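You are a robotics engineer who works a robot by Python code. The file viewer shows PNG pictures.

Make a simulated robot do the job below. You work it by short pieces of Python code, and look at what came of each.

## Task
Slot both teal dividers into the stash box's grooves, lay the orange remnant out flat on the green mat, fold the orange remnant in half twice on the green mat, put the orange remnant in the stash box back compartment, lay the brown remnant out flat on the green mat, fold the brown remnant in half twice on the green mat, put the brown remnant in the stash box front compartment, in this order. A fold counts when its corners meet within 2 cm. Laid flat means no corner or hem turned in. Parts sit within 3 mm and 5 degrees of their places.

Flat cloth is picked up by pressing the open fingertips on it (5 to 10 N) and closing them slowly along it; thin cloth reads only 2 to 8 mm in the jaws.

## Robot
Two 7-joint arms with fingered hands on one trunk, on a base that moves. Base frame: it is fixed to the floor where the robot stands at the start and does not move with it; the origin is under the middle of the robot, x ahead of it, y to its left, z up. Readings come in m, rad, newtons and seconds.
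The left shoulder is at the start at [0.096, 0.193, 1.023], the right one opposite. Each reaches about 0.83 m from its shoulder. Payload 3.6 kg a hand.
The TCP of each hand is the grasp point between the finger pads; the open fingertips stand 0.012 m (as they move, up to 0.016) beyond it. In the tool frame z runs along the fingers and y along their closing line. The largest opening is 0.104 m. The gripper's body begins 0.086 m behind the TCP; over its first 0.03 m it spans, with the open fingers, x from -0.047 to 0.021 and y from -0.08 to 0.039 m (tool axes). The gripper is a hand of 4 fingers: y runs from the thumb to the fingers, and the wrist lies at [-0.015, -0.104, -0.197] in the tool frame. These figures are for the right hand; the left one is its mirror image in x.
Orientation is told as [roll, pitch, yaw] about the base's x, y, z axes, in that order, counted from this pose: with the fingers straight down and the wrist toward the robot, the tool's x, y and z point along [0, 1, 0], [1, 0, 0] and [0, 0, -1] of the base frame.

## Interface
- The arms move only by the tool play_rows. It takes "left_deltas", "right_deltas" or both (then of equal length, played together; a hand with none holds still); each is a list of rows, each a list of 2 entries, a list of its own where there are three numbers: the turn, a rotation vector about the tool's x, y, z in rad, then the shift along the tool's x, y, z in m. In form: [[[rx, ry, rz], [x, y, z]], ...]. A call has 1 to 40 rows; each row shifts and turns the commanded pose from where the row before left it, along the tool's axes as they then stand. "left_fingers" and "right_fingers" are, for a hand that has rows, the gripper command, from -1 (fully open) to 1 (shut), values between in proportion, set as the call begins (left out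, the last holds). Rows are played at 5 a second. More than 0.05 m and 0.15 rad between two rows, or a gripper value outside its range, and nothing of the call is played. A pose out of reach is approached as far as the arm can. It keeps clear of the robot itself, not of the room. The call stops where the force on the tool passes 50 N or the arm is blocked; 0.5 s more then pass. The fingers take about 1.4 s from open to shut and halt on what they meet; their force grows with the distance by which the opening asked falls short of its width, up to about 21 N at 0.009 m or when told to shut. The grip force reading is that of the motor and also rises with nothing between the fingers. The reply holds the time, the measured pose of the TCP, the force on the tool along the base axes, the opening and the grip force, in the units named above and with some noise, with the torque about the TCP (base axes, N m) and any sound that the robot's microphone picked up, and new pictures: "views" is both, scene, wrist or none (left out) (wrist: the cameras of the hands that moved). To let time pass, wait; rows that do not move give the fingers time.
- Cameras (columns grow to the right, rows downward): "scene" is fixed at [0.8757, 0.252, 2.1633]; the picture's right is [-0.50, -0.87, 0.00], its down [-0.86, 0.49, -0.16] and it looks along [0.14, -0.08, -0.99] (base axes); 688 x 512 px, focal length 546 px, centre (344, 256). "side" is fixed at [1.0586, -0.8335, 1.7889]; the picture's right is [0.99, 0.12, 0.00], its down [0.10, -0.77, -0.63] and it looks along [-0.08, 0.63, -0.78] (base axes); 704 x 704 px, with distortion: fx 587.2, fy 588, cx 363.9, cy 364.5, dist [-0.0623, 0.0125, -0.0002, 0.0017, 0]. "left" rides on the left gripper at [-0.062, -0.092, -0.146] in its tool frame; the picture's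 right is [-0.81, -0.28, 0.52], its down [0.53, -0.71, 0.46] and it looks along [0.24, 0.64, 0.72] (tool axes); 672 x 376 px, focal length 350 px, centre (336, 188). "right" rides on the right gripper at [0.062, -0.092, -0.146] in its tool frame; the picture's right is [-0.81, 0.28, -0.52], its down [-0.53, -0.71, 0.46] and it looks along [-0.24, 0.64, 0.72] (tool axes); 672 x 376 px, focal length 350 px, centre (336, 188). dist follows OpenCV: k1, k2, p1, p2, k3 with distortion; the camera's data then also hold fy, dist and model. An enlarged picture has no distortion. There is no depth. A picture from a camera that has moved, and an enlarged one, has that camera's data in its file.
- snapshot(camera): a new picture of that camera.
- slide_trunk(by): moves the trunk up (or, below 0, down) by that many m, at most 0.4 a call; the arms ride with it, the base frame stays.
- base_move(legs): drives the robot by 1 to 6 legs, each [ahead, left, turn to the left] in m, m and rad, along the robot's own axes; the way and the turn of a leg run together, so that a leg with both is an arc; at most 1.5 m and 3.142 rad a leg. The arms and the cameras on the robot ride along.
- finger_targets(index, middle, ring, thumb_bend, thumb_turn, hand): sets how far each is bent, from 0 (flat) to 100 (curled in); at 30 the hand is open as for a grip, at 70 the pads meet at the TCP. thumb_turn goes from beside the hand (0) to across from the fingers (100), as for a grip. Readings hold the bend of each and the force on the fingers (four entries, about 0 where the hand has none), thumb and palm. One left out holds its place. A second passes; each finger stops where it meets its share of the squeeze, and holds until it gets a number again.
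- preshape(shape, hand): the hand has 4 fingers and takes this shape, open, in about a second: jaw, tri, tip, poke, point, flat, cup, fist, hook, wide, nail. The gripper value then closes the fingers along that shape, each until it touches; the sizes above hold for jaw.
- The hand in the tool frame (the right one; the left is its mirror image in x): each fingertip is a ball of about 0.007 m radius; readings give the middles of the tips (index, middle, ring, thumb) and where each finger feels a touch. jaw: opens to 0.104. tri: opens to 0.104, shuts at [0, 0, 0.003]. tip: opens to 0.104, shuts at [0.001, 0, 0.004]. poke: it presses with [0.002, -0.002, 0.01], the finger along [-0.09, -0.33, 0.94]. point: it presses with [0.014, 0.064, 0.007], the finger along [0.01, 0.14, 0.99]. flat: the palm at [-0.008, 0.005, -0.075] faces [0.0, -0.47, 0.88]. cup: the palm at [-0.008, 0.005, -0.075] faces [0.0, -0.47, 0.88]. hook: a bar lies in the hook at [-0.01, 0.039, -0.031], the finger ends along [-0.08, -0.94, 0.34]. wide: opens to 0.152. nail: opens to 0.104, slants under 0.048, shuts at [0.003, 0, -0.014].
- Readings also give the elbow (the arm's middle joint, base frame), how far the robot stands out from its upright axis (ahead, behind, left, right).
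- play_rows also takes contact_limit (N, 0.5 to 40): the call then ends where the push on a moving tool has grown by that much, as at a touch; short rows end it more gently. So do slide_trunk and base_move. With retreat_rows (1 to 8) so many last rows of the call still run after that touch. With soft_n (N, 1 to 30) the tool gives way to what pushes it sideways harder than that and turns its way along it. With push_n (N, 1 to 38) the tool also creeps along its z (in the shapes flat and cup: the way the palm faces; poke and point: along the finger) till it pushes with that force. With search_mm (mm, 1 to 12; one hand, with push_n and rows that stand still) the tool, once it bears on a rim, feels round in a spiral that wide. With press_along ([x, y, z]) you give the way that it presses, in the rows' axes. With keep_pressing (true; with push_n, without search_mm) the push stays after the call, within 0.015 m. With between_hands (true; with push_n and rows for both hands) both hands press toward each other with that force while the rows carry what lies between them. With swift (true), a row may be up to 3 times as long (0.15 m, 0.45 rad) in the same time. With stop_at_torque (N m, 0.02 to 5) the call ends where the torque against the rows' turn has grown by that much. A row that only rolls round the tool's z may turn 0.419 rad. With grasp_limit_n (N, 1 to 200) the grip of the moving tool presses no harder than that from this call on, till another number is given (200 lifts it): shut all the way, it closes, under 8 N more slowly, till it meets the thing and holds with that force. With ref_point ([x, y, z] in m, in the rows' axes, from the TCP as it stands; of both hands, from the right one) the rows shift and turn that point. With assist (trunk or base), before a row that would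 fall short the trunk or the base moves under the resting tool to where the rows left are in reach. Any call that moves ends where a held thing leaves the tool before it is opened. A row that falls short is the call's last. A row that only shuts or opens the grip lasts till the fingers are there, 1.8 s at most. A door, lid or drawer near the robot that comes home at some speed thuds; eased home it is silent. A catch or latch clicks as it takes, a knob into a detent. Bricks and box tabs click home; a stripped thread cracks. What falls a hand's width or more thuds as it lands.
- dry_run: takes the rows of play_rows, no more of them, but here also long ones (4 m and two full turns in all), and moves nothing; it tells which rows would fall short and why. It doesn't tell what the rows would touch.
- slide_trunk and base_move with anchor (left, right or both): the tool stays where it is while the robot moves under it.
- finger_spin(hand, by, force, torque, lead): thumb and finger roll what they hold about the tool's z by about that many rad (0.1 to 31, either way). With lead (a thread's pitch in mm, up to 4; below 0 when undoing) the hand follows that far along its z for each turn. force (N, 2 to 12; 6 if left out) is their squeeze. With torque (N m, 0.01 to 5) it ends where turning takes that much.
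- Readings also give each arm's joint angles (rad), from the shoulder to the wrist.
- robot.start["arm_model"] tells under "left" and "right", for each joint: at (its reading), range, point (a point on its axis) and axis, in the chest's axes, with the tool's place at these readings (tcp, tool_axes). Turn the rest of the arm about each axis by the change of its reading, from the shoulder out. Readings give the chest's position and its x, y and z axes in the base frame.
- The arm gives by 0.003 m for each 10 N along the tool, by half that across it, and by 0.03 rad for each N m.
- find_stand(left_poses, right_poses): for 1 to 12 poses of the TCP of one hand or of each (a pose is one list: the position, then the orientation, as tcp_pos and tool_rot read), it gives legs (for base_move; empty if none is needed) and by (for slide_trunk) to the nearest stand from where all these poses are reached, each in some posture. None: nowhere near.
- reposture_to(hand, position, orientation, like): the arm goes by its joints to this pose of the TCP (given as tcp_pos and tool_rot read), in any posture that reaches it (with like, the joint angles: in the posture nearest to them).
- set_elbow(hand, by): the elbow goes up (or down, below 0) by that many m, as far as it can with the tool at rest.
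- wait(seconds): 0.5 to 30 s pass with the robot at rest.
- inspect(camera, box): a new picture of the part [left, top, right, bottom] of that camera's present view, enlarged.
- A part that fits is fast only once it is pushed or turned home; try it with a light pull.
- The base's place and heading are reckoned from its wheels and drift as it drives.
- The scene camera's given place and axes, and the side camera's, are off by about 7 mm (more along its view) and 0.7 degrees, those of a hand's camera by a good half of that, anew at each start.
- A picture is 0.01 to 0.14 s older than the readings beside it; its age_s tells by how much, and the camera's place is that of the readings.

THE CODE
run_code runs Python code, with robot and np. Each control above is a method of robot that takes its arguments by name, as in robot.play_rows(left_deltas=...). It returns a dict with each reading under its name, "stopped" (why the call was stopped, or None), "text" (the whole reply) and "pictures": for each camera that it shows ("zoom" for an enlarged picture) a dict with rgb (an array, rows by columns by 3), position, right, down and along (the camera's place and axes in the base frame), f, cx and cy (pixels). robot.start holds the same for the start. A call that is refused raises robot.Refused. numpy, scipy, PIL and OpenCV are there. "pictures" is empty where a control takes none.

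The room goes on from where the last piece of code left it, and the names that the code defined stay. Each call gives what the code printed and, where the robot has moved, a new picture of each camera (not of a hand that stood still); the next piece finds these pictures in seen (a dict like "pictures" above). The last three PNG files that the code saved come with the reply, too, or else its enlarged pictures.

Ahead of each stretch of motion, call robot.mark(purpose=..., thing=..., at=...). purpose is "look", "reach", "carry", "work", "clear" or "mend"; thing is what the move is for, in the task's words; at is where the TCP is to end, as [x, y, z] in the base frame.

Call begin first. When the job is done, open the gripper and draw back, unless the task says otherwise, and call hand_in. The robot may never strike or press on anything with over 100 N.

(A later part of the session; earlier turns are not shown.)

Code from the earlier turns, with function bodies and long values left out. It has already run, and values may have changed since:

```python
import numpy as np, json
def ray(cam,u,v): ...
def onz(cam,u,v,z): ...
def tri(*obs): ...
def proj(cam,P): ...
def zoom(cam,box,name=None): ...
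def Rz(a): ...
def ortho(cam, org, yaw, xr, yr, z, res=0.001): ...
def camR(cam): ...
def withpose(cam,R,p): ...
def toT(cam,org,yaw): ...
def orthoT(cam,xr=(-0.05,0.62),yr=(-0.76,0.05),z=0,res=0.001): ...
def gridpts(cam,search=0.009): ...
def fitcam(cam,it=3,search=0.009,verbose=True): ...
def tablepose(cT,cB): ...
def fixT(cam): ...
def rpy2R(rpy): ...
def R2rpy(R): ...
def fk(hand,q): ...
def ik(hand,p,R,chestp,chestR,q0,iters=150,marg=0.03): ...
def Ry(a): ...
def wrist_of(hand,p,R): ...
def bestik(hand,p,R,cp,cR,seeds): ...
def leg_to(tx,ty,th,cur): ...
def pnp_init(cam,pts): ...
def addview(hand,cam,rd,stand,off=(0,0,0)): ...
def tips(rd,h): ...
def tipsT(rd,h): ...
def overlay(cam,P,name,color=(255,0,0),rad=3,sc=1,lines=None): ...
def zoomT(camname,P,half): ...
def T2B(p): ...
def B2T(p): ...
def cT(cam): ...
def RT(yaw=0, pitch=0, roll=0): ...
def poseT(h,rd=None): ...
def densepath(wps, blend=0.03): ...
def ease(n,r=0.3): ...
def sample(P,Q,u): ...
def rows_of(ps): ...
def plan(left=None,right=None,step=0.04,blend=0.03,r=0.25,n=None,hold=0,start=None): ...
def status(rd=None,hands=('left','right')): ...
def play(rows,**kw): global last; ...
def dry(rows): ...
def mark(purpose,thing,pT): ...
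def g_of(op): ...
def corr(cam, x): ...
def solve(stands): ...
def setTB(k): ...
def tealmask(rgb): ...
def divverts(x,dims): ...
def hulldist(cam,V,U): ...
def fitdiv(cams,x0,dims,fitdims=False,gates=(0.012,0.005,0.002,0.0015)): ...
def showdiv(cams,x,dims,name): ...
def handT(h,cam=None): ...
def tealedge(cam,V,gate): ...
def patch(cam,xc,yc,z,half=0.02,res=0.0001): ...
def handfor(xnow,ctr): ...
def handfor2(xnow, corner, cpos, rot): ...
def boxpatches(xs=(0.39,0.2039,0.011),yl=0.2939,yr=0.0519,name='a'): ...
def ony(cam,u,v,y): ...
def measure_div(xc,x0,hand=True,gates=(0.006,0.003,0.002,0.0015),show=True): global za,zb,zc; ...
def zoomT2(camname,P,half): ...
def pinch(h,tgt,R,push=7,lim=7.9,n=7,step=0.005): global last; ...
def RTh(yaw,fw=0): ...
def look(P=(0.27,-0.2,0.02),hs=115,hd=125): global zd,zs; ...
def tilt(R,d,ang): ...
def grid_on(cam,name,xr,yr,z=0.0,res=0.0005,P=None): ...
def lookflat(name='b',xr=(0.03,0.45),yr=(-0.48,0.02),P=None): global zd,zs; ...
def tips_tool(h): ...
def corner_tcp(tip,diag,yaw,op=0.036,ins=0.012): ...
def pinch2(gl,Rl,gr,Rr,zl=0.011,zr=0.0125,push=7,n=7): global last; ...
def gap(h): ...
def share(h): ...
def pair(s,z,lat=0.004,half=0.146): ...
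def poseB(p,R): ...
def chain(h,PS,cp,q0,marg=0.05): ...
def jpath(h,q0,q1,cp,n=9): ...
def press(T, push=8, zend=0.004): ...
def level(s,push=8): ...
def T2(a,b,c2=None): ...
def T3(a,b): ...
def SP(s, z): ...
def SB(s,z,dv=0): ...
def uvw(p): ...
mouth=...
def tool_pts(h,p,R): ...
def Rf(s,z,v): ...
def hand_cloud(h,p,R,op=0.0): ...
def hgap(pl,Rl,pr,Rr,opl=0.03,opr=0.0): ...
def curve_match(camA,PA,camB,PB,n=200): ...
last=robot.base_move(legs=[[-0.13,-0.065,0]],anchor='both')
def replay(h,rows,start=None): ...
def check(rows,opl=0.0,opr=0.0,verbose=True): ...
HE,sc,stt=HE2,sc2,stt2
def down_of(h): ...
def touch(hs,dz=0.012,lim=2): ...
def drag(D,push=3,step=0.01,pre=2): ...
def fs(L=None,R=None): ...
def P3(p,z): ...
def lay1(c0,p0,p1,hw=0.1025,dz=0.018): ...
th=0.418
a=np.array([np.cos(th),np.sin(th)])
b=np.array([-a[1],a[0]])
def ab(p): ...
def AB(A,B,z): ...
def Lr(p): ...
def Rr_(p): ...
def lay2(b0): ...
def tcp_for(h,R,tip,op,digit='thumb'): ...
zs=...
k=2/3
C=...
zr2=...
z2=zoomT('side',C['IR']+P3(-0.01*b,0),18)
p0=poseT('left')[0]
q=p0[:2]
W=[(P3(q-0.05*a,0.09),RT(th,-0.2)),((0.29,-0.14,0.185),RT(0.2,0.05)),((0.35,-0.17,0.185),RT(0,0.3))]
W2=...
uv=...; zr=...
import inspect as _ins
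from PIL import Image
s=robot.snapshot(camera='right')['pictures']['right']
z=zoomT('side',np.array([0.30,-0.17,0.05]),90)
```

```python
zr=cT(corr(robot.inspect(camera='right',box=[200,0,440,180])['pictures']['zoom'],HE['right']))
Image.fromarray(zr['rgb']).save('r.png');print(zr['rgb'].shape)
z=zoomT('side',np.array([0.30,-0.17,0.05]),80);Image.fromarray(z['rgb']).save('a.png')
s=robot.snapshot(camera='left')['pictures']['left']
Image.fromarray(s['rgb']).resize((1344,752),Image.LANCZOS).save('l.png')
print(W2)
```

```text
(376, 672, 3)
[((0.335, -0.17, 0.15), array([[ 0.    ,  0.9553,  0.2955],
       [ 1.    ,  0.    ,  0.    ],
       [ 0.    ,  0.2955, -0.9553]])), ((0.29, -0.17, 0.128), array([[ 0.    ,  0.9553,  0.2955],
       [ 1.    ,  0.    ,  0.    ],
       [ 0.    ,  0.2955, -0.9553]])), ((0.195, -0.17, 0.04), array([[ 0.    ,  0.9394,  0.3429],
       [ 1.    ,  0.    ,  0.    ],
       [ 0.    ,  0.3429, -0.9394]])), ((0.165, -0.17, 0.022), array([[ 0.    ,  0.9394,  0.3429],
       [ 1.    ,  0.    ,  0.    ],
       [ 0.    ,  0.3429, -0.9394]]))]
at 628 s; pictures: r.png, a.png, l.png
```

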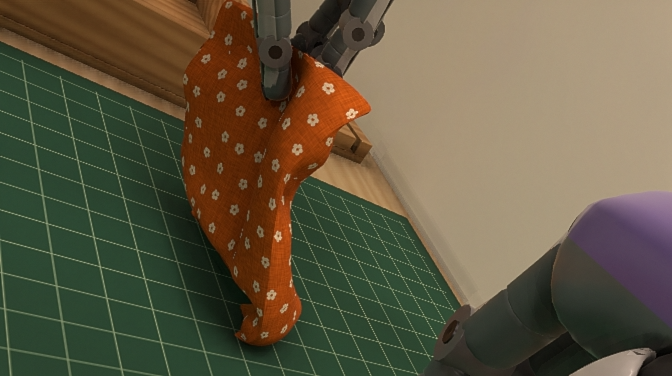

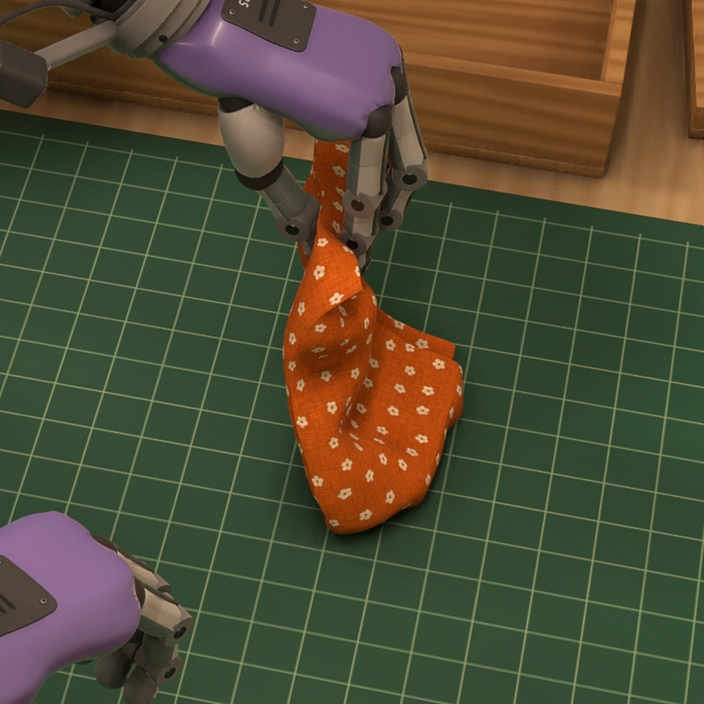

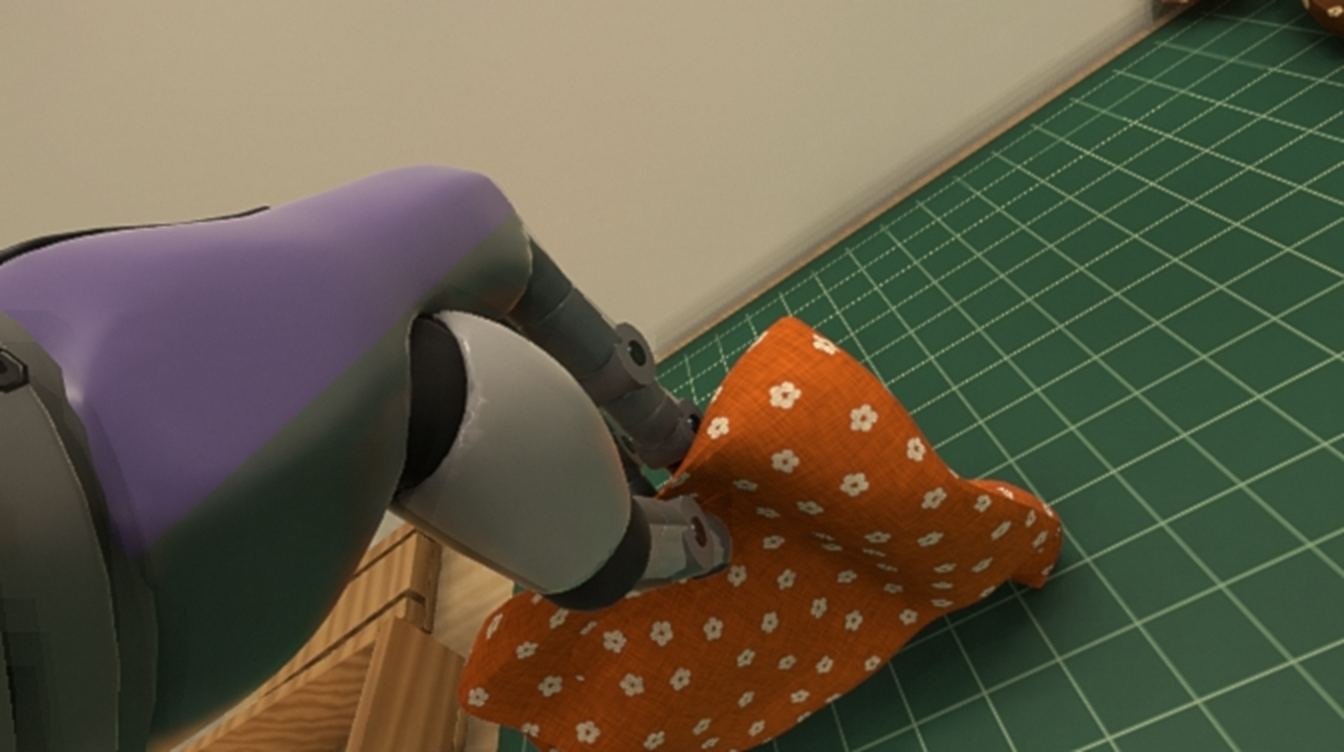

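```python
mark('mend','orange remnant',(0.262,-0.17,0.145))
rows=plan(left=[((0.262,-0.17,0.146),RT(0,0.3))],step=0.012)
if check(rows): play(rows)
def rz(box=[170,0,410,180],name='r.png'):
    global zr
    zr=cT(corr(robot.inspect(camera='right',box=box)['pictures']['zoom'],HE['right']))
    Image.fromarray(zr['rgb']).resize((1008,564)).save(name)
rz()
z=zoomT('side',np.array([0.28,-0.17,0.05]),80);Image.fromarray(z['rgb']).save('a.png')
```

```text
rows 4 min gap 0.18 at 0 dist [0.284 0.288] | every row is in reach
left T [ 0.2613 -0.1705  0.1464] rpy [ 0.007 -0.298 -0.   ] F [0.2 0.2 0.4] M [0.0, -0.02, 0.02] open 0.0 grip 13.9 ff [0.1, 0.0, 0.1, 0.0, 0.0, 0.1] elbow [0.06 0.12 0.36] q [ 2.34  0.58 -1.8   2.14  0.71 -1.43  1.7 ]
  > left joints allow a turn about the tool's z of: [1.047, -1.571]
  > stops so far: 1, the hardest at 63 N
at 629 s; pictures: scene, left, side, r.png, a.png
```

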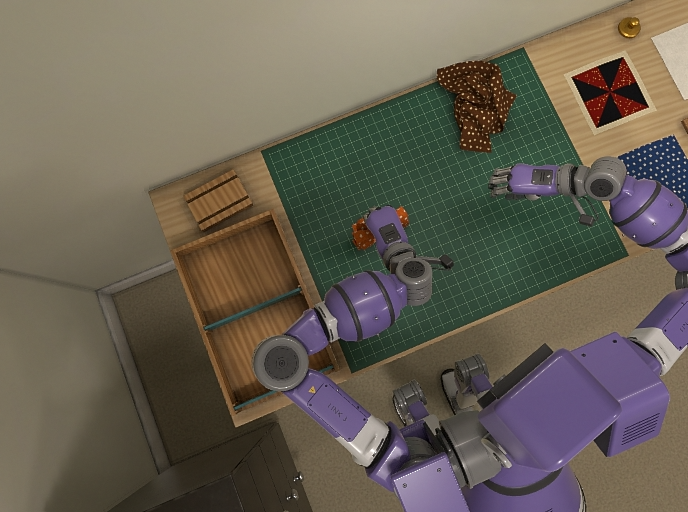

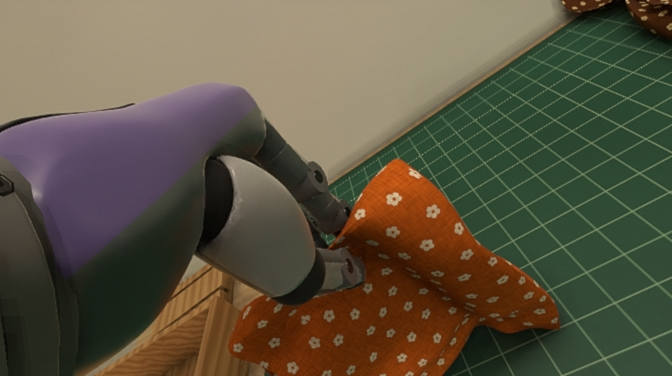

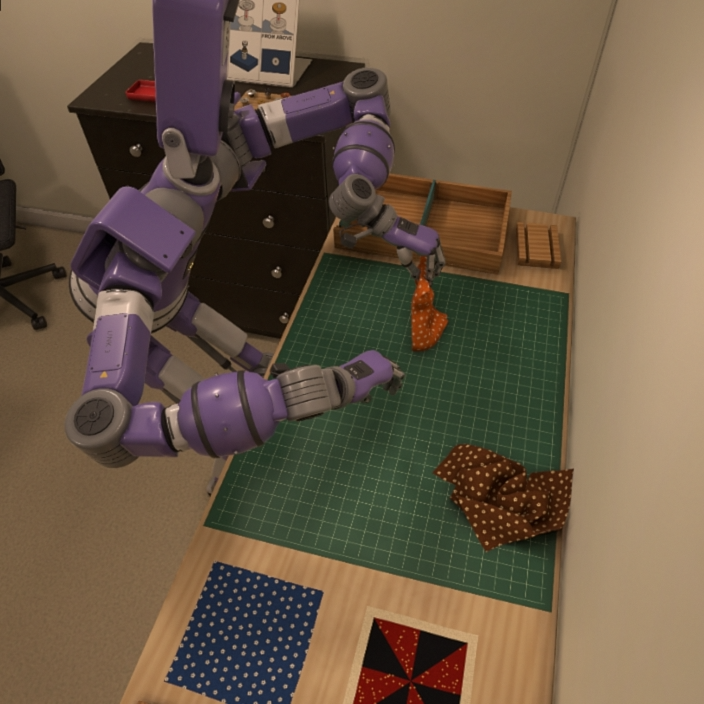

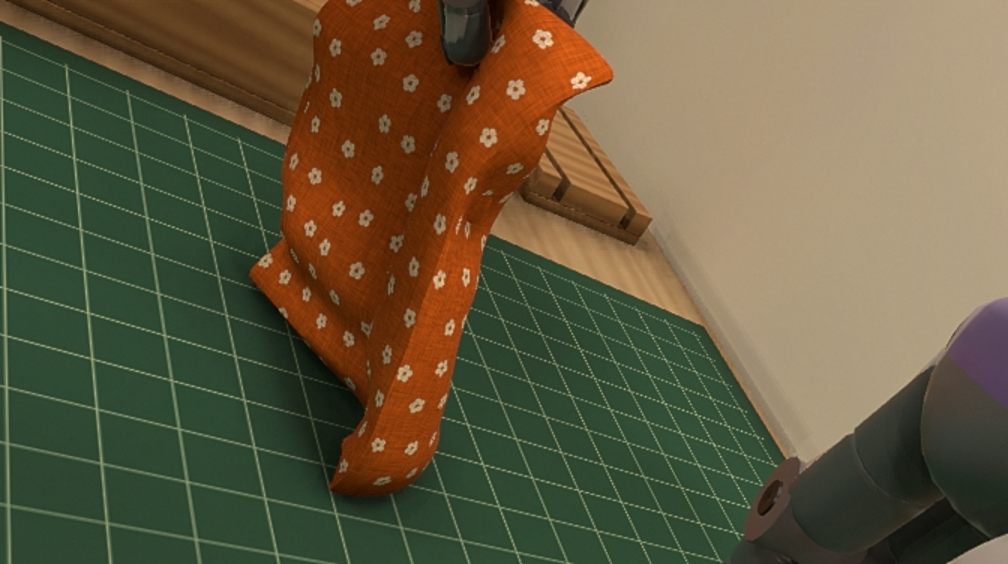

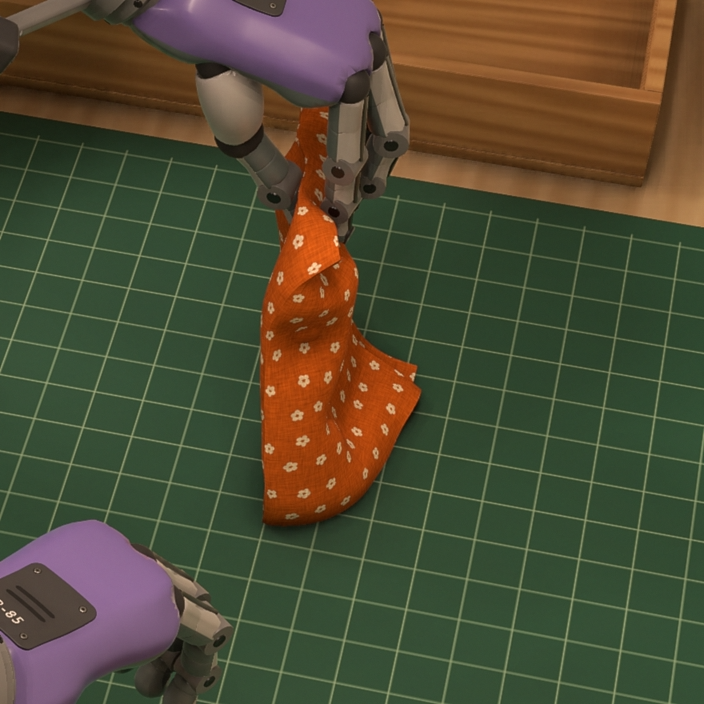

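```python
zs_=z
print('tube tip',tri((zr,333*2/3,485*2/3),(z,263,520)))
for uv in [(250,272),(300,335),(355,400),(333,485)]:
    print(uv,[np.round(onz(zr,uv[0]*2/3,uv[1]*2/3,zz),3) for zz in (0,0.02)])
for uv in [(263,520),(420,390),(416,367),(350,505)]:
    print(uv,[np.round(onz(z,uv[0],uv[1],zz),3) for zz in (0,0.02)])
mouth((0.27,-0.14,0.03),w=170)
zc=zoomT('scene',np.array([0.28,-0.17,0.05]),60);Image.fromarray(zc['rgb']).save('b.png')
```

```text
tube tip (array([ 0.2532, -0.2454,  0.0059]), [0.0006, 0.0006])
(250, 272) [array([ 0.244, -0.113,  0.   ]), array([ 0.232, -0.148,  0.02 ])]
(300, 335) [array([ 0.26 , -0.148,  0.   ]), array([ 0.246, -0.18 ,  0.02 ])]
(355, 400) [array([ 0.277, -0.182,  0.   ]), array([ 0.262, -0.211,  0.02 ])]
(333, 485) [array([ 0.257, -0.237,  0.   ]), array([ 0.243, -0.262,  0.02 ])]
(263, 520) [array([ 0.253, -0.241,  0.   ]), array([ 0.255, -0.258,  0.02 ])]
(420, 390) [array([ 0.314, -0.137,  0.   ]), array([ 0.315, -0.156,  0.02 ])]
(416, 367) [array([ 0.309, -0.121,  0.   ]), array([ 0.31, -0.14,  0.02])]
(350, 505) [array([ 0.293, -0.221,  0.   ]), array([ 0.294, -0.238,  0.02 ])]
at 629 s; pictures: l.png, b.png
```

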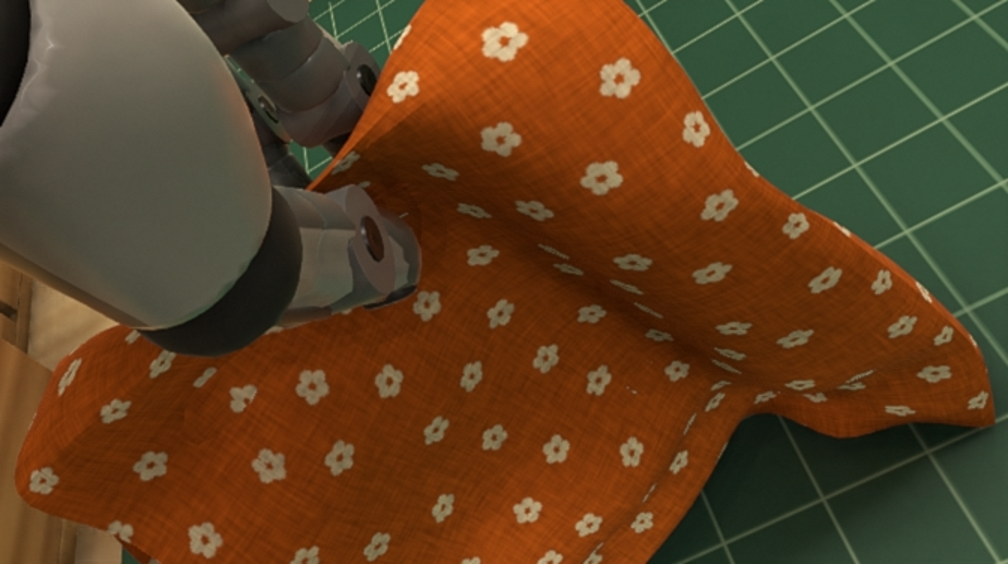

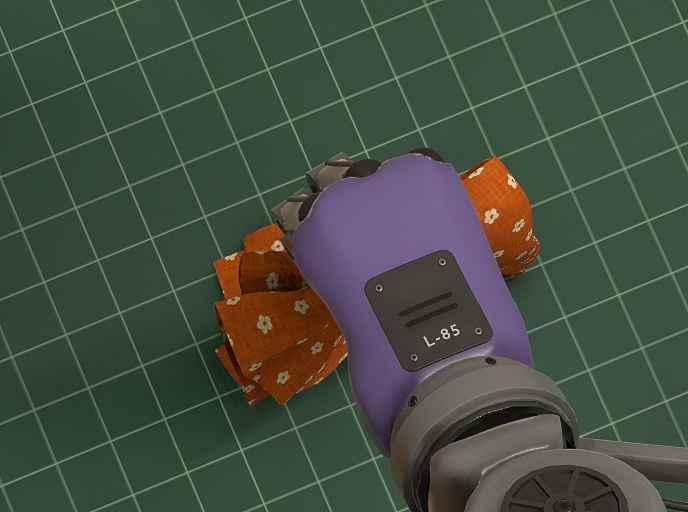

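```python
W3=[((0.215,-0.17,0.136),RT(0,0.3)),((0.175,-0.17,0.117),RT(0,0.3)),((0.14,-0.17,0.082),RT(0,0.3)),((0.118,-0.17,0.045),RT(0,0.3)),((0.105,-0.17,0.022),RT(0,0.3))]
rows=plan(left=W3,step=0.02);check(rows)
mark('work','orange remnant',(0.205,-0.17,0.132))
rows=plan(left=[((0.24,-0.17,0.139),RT(0,0.3)),((0.205,-0.17,0.132),RT(0,0.3))],step=0.012)
if check(rows): play(rows)
rz([130,0,370,180])
z=zoomT('side',np.array([0.25,-0.17,0.05]),80);Image.fromarray(z['rgb']).save('a.png')
```

```text
rows 14 min gap 0.194 at 0 dist [0.282 0.321] | left hand would fall short: row 10, 12 (row 10: joint 4 at its end (1 is at the shoulder); short by 0.018 m and 0.0 rad; the last pose is in reach with the trunk moved by 0.05 m; with assist the robot looks for a place from which the rows are in reach)
left fingertips at the last pose, as now bent (base frame): [[0.92, 0.057, 0.84], [0.922, 0.078, 0.839], [0.921, 0.095, 0.842], [0.905, 0.068, 0.835]]
rows 6 min gap 0.194 at 0 dist [0.282 0.285] | every row is in reach
left T [ 0.2049 -0.1705  0.1332] rpy [-0.    -0.297 -0.005] F [ 1.1  0.  -0.3] M [0.01, 0.03, 0.02] open 0.0 grip 13.8 ff [0.1, 0.0, 0.0, 0.0, 0.1, 0.1] elbow [0.06 0.13 0.35] q [ 2.3   0.6  -1.8   2.34  0.67 -1.57  1.81]
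  > left joints allow a turn about the tool's z of: [1.222, -1.222]
  > stops so far: 1, the hardest at 63 N
at 631 s; pictures: scene, left, side, r.png, a.png
```

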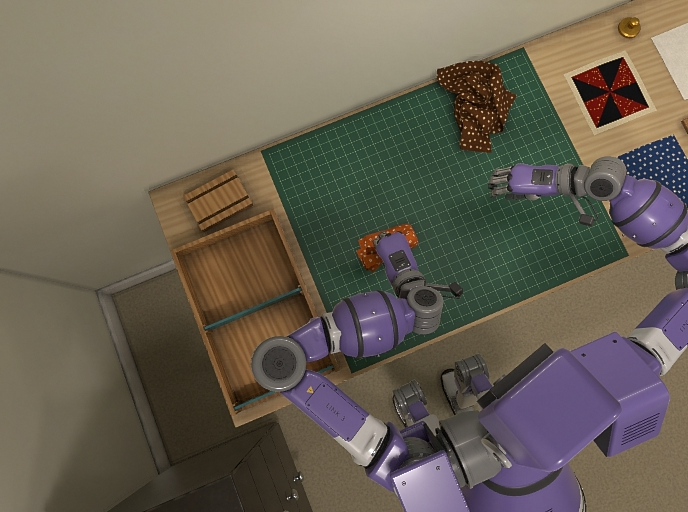

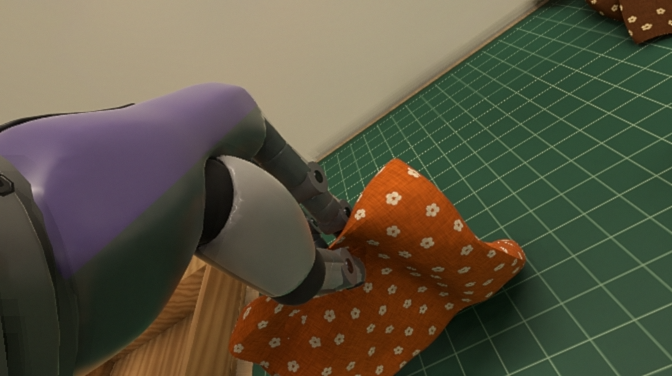

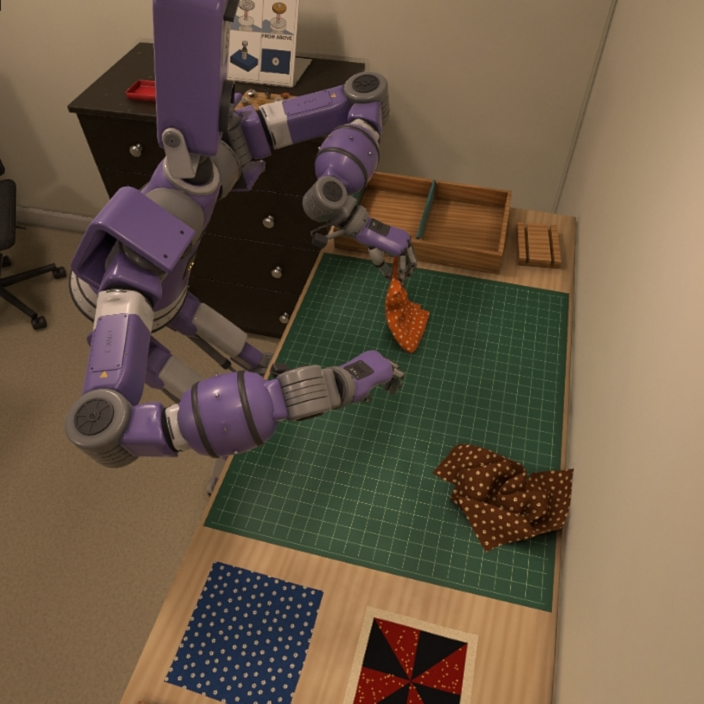

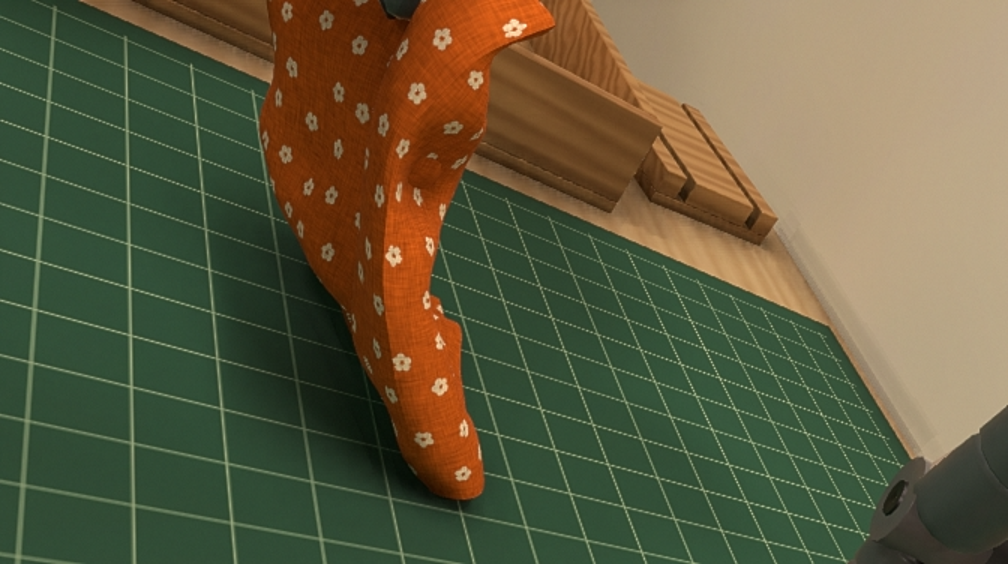

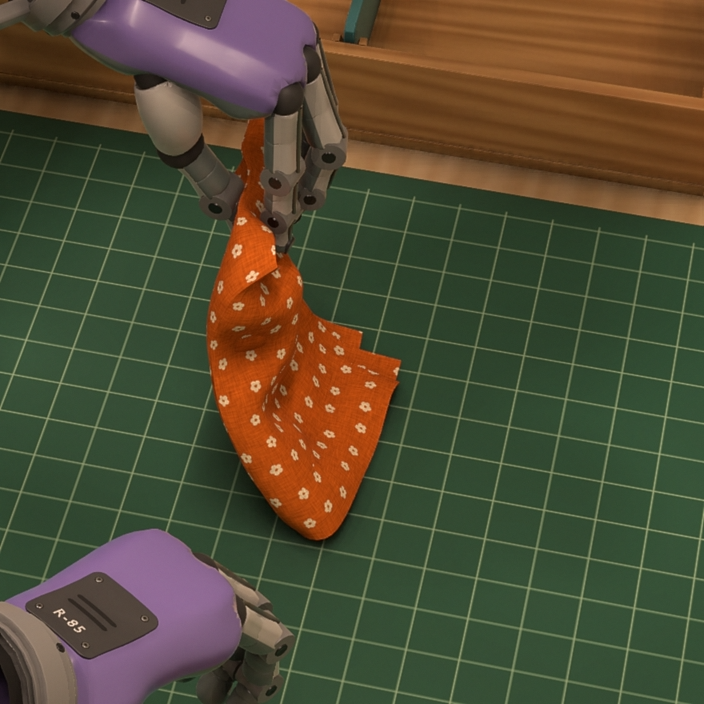

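```python
for pit,ye,xe in[(0.3,-0.185,0.105),(0.2,-0.17,0.105),(0.25,-0.18,0.105),(0.15,-0.17,0.10),(0.3,-0.19,0.11)]:
    W3=[((0.168,-0.17+(ye+0.17)*0.3,0.108),RT(0,0.3)),((0.138,-0.17+(ye+0.17)*0.7,0.07),RT(0,pit)),((xe+0.012,ye,0.036),RT(0,pit)),((xe,ye,0.022),RT(0,pit))]
    rows=plan(left=W3,step=0.02);print(pit,ye,xe);check(rows)
```

```text
0.3 -0.185 0.105
rows 10 min gap 0.22 at 0 dist [0.281 0.308] | every row is in reach
0.2 -0.17 0.105
rows 10 min gap 0.221 at 0 dist [0.282 0.321] | every row is in reach
0.25 -0.18 0.105
rows 10 min gap 0.22 at 0 dist [0.282 0.313] | every row is in reach
0.15 -0.17 0.1
rows 10 min gap 0.221 at 0 dist [0.282 0.323] | every row is in reach
0.3 -0.19 0.11
rows 10 min gap 0.22 at 0 dist [0.281 0.302] | every row is in reach
at 631 s; pictures: scene, side
```

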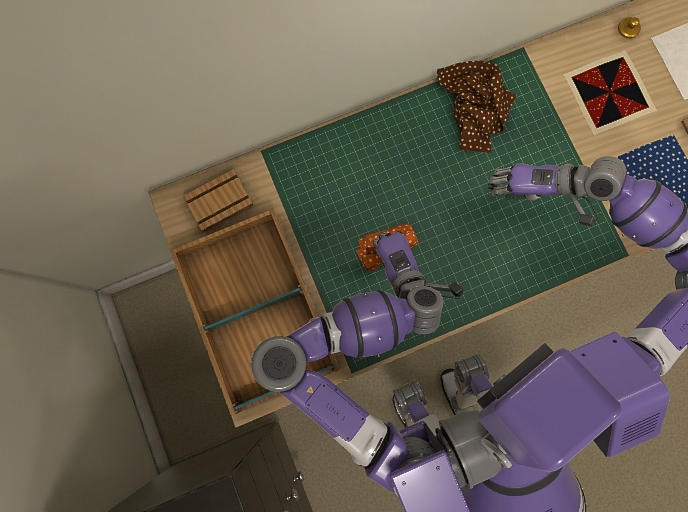

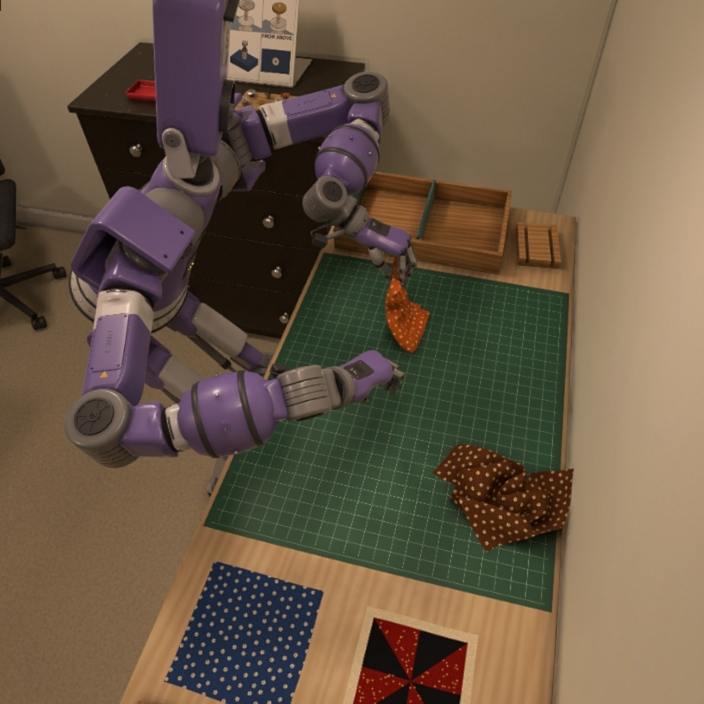

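```python
pit,ye,xe=0.3,-0.185,0.103
W3=[((0.168,-0.17+(ye+0.17)*0.3,0.108),RT(0,0.3)),((0.138,-0.17+(ye+0.17)*0.7,0.07),RT(0,pit)),((xe+0.014,ye,0.036),RT(0,pit)),((xe,ye,0.022),RT(0,pit))]
rows=plan(left=W3,step=0.018)
mark('work','orange remnant',(xe,ye,0.022))
if check(rows): play(rows)
rz([80,40,320,220])
z=zoomT('side',np.array([0.18,-0.18,0.02]),80);Image.fromarray(z['rgb']).save('a.png')
print(tipsT(last,'left'))
```

```text
rows 11 min gap 0.22 at 0 dist [0.281 0.309] | every row is in reach
left T [ 0.1023 -0.186   0.0214] rpy [-0.006 -0.307  0.004] F [ 0.2 -0.4  2.7] M [0.03, -0.01, 0.0] open 0.0 grip 13.9 ff [0.0, 0.1, 0.0, 0.0, 0.0, 0.0] elbow [0.09 0.07 0.26] q [ 2.02  0.37 -2.06  2.5   0.31 -1.91  2.16]
  > left joints allow a turn about the tool's z of: [0.0, -0.698]
  > stops so far: 1, the hardest at 63 N
[[ 0.1054 -0.1952  0.0184]
 [ 0.1067 -0.1737  0.0173]
 [ 0.1028 -0.1583  0.0206]
 [ 0.091  -0.1867  0.0134]]
at 634 s; pictures: scene, left, side, r.png, a.png
```

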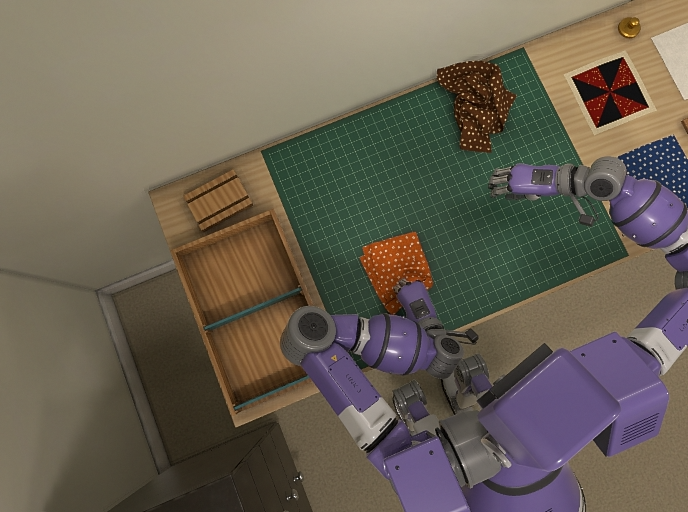

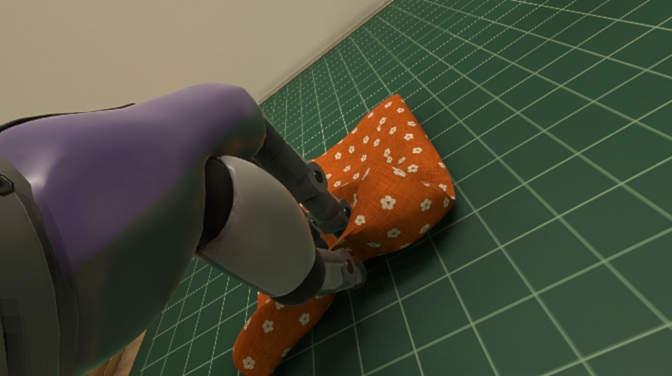

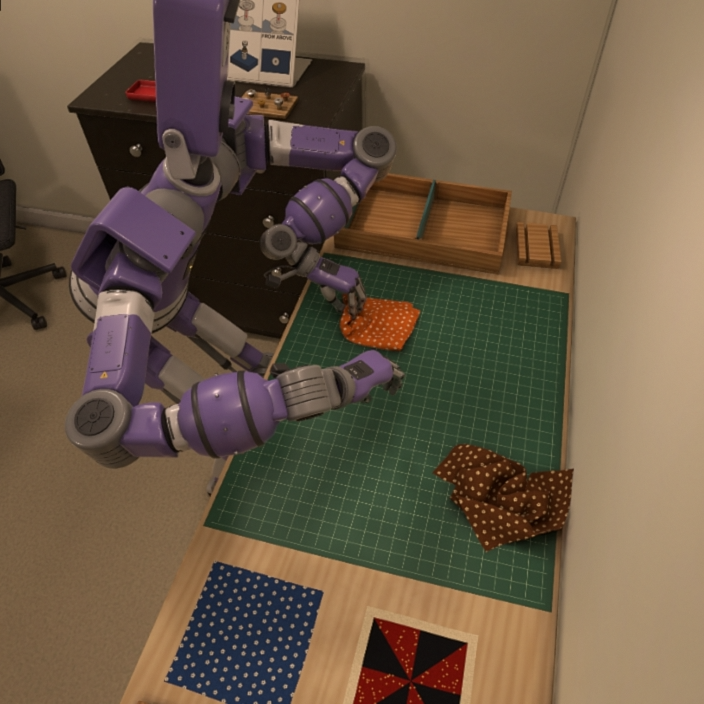

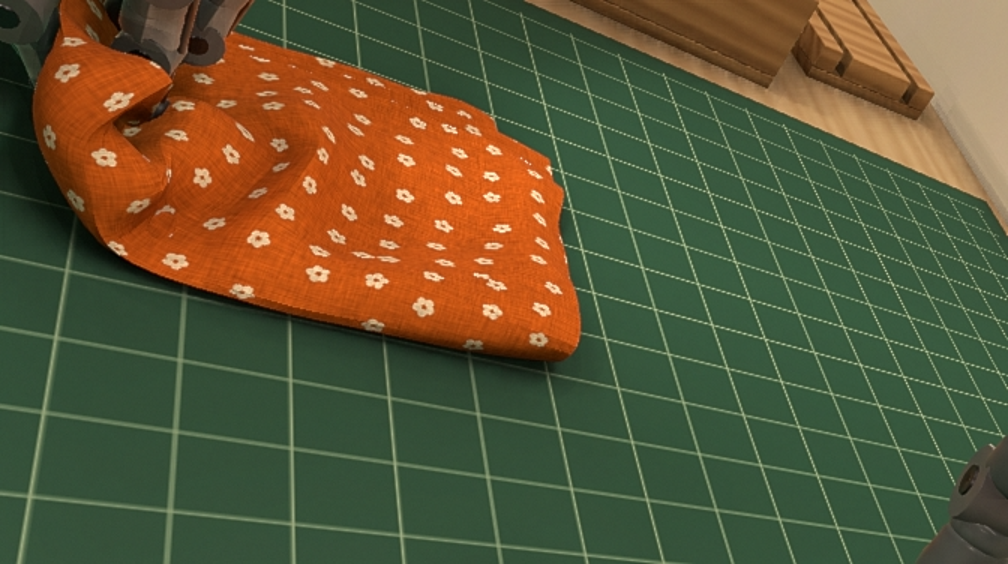

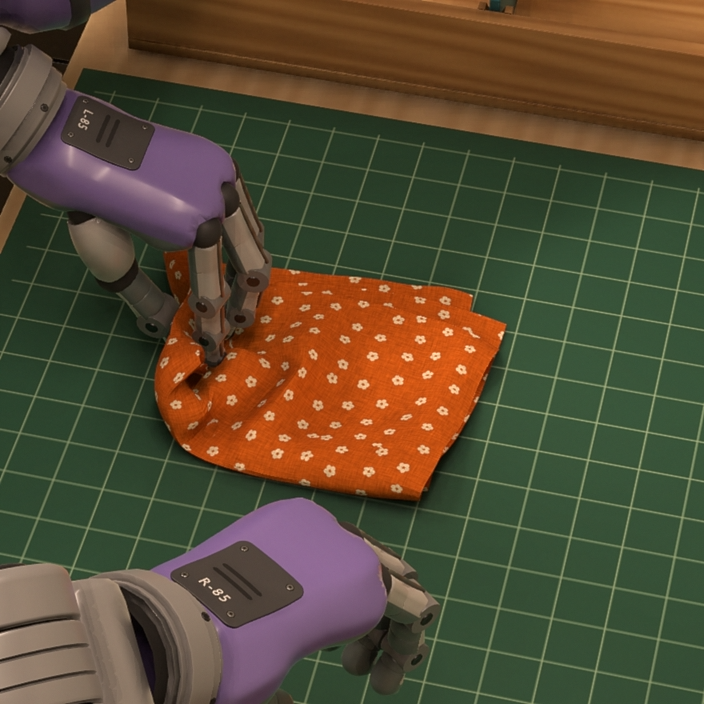

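```python
mark('clear','orange remnant',(0.075,-0.195,0.06))
r1=plan(left=[((0.104,-0.187,0.032),RT(0,0.25))],n=4)
r2=plan(left=[((0.104,-0.187,0.032),RT(0,0.25)),((0.085,-0.192,0.036),RT(0,0.15)),((0.068,-0.195,0.045),RT(0,0.08))],step=0.012)
print(check(r1),check(r2))
play(r1,left_fingers=g_of(0.035))
rz([40,20,280,200])
z=zoomT('side',np.array([0.15,-0.18,0.02]),70);Image.fromarray(z['rgb']).save('a.png')
print(tipsT(last,'left'))
```

```text
rows 4 min gap 0.236 at 3 dist [0.304 0.308] | every row is in reach
rows 8 min gap 0.236 at 4 dist [0.305 0.309] | left hand would fall short: row 6, 7 (row 6: joint 4 at its end (1 is at the shoulder); short by 0.009 m and 0.035 rad; the last pose is in reach with the trunk moved by 0.05 m; with assist the robot looks for a place from which the rows are in reach)
left fingertips at the last pose, as now bent (base frame): [[0.879, 0.038, 0.861], [0.882, 0.059, 0.86], [0.882, 0.075, 0.864], [0.864, 0.048, 0.86]]
True False
left T [ 0.1069 -0.1871  0.0321] rpy [ 0.006 -0.248  0.003] F [ 1.2  0.3 -0.6] M [-0.01, 0.01, -0.01] open 0.0332 grip 0.0 ff [0.1, 0.0, 0.0, 0.1, 0.0, 0.0] elbow [0.09 0.08 0.27] q [ 2.05  0.4  -1.99  2.5   0.43 -1.87  2.11]
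  > left joints allow a turn about the tool's z of: [0.0, -0.698]
  > stops so far: 1, the hardest at 63 N
[[ 0.131  -0.193   0.0345]
 [ 0.1322 -0.1756  0.0345]
 [ 0.1316 -0.1598  0.0386]
 [ 0.0823 -0.188   0.0221]]
at 635 s; pictures: scene, left, side, r.png, a.png
```

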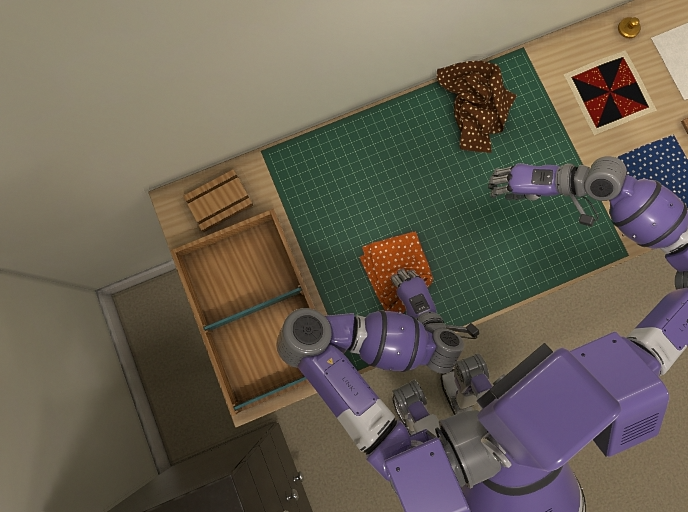

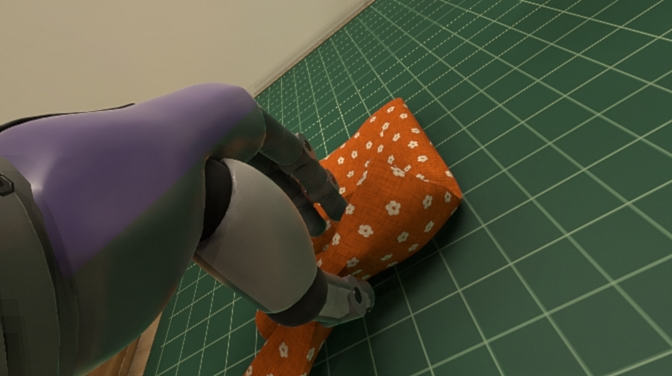

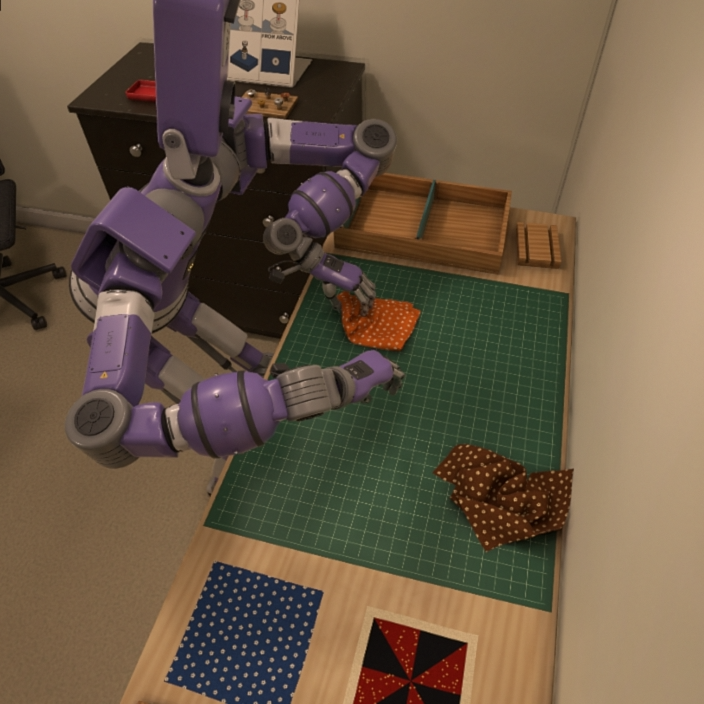

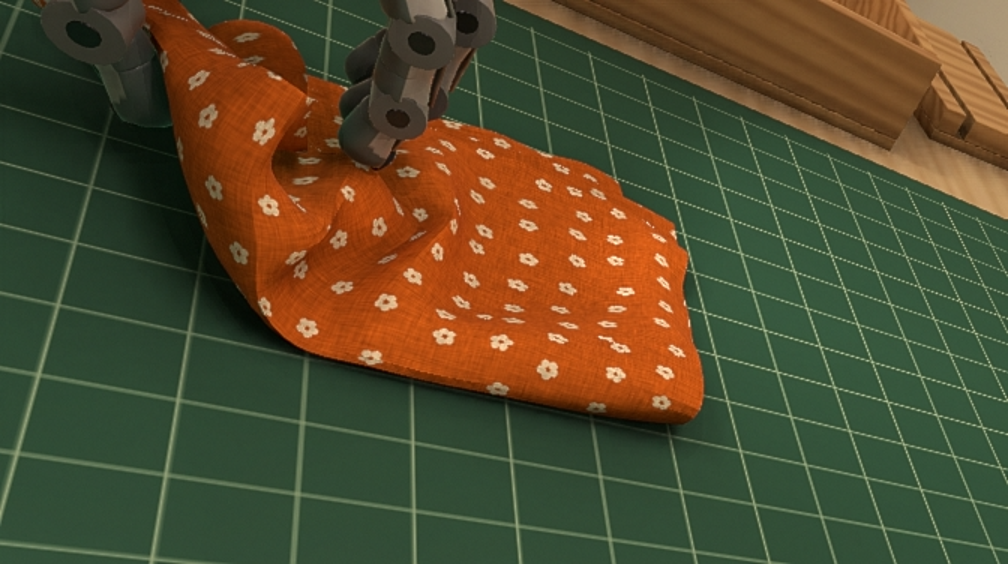

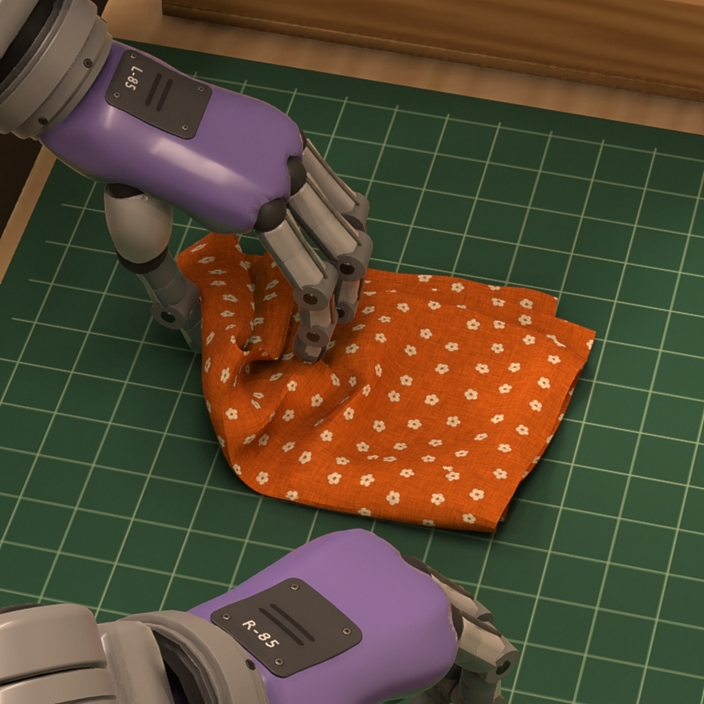

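```python
print('corner',tri((zr,305*2/3,150*2/3),(z,279,358)))
print('corner2',tri((zr,305*2/3,95*2/3),(z,279,358)))
for W in ([((0.085,-0.205,0.03),RT(0,0.15)),((0.06,-0.225,0.028),RT(0,0.05)),((0.04,-0.24,0.028),RT(0,0.0))],
          [((0.085,-0.205,0.03),RT(-0.1,0.15)),((0.06,-0.225,0.028),RT(-0.2,0.05)),((0.04,-0.24,0.028),RT(-0.3,0.0))],
          [((0.085,-0.205,0.03),RT(0.1,0.15)),((0.06,-0.225,0.028),RT(0.2,0.05)),((0.04,-0.24,0.028),RT(0.3,0.0))]):
    check(plan(left=W,step=0.012),opl=0.035)
```

```text
corner (array([ 0.1203, -0.1984,  0.0291]), [0.0005, 0.0005])
corner2 (array([ 0.1205, -0.213 ,  0.0503]), [0.0061, 0.0061])
rows 10 min gap 0.218 at 8 dist [0.294 0.302] | every row is in reach
rows 14 min gap 0.21 at 11 dist [0.294 0.302] | every row is in reach
rows 14 min gap 0.192 at 13 dist [0.294 0.302] | every row is in reach
at 635 s; pictures: scene, side
```

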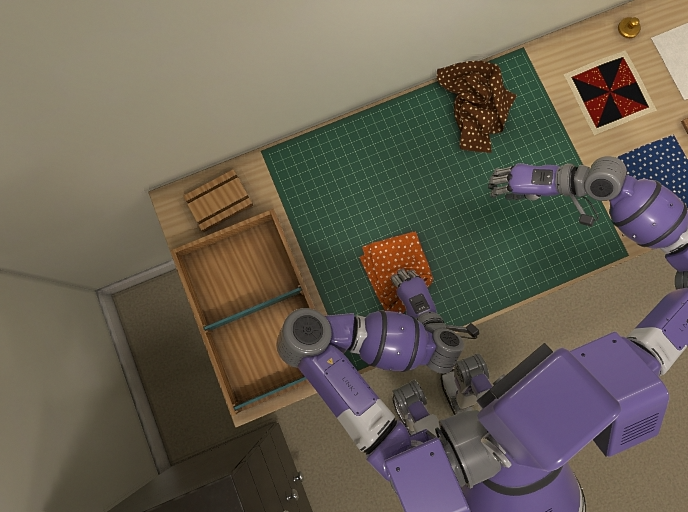

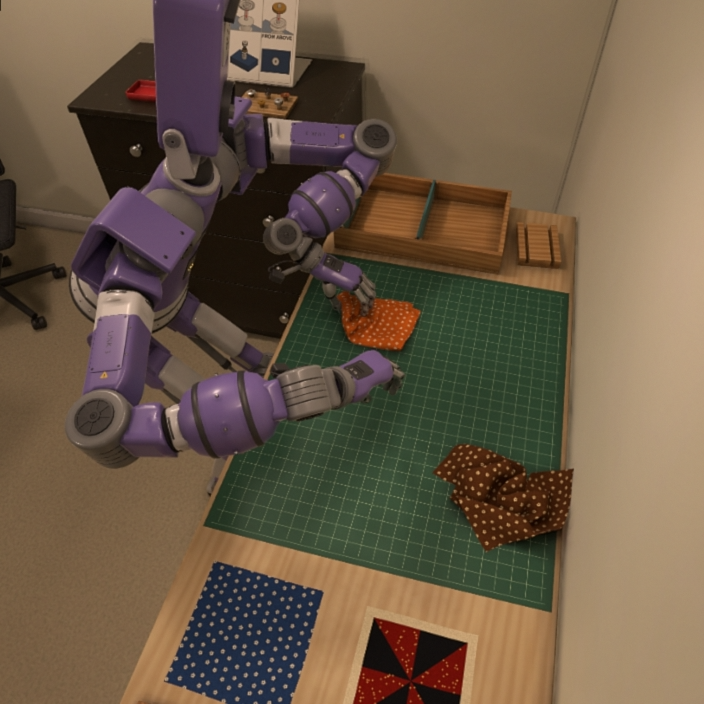

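```python
W=[((0.094,-0.181,0.03),RT(0,0.12)),((0.076,-0.19,0.028),RT(0,0.0)),((0.056,-0.218,0.027),RT(0,-0.03)),((0.038,-0.24,0.028),RT(0,-0.03))]
rows=plan(left=W,step=0.014,blend=0.012)
mark('work','orange remnant',(0.038,-0.24,0.028))
if check(rows,opl=0.035):
    play(rows,contact_limit=4)
    rz([20,20,260,200])
    z=zoomT('side',np.array([0.15,-0.18,0.02]),70);Image.fromarray(z['rgb']).save('a.png')
    print(tipsT(last,'left'))
```

```text
rows 13 min gap 0.218 at 11 dist [0.296 0.314] | every row is in reach
left T [ 0.037  -0.2385  0.0272] rpy [-0.006  0.035 -0.004] F [-0.7 -0.5 -0.5] M [0.0, 0.0, 0.03] open 0.0332 grip 0.0 ff [0.0, 0.0, 0.0, 0.1, 0.1, 0.1] elbow [0.1  0.01 0.27] q [ 2.06  0.2  -1.83  2.46  0.84 -1.84  2.24]
  > left joints allow a turn about the tool's z of: [0.175, -0.698]
  > stops so far: 1, the hardest at 63 N
[[ 0.0607 -0.2446  0.0229]
 [ 0.0605 -0.2272  0.0226]
 [ 0.0627 -0.2114  0.0262]
 [ 0.0105 -0.2392  0.0245]]
at 640 s; pictures: scene, left, side, r.png, a.png
```

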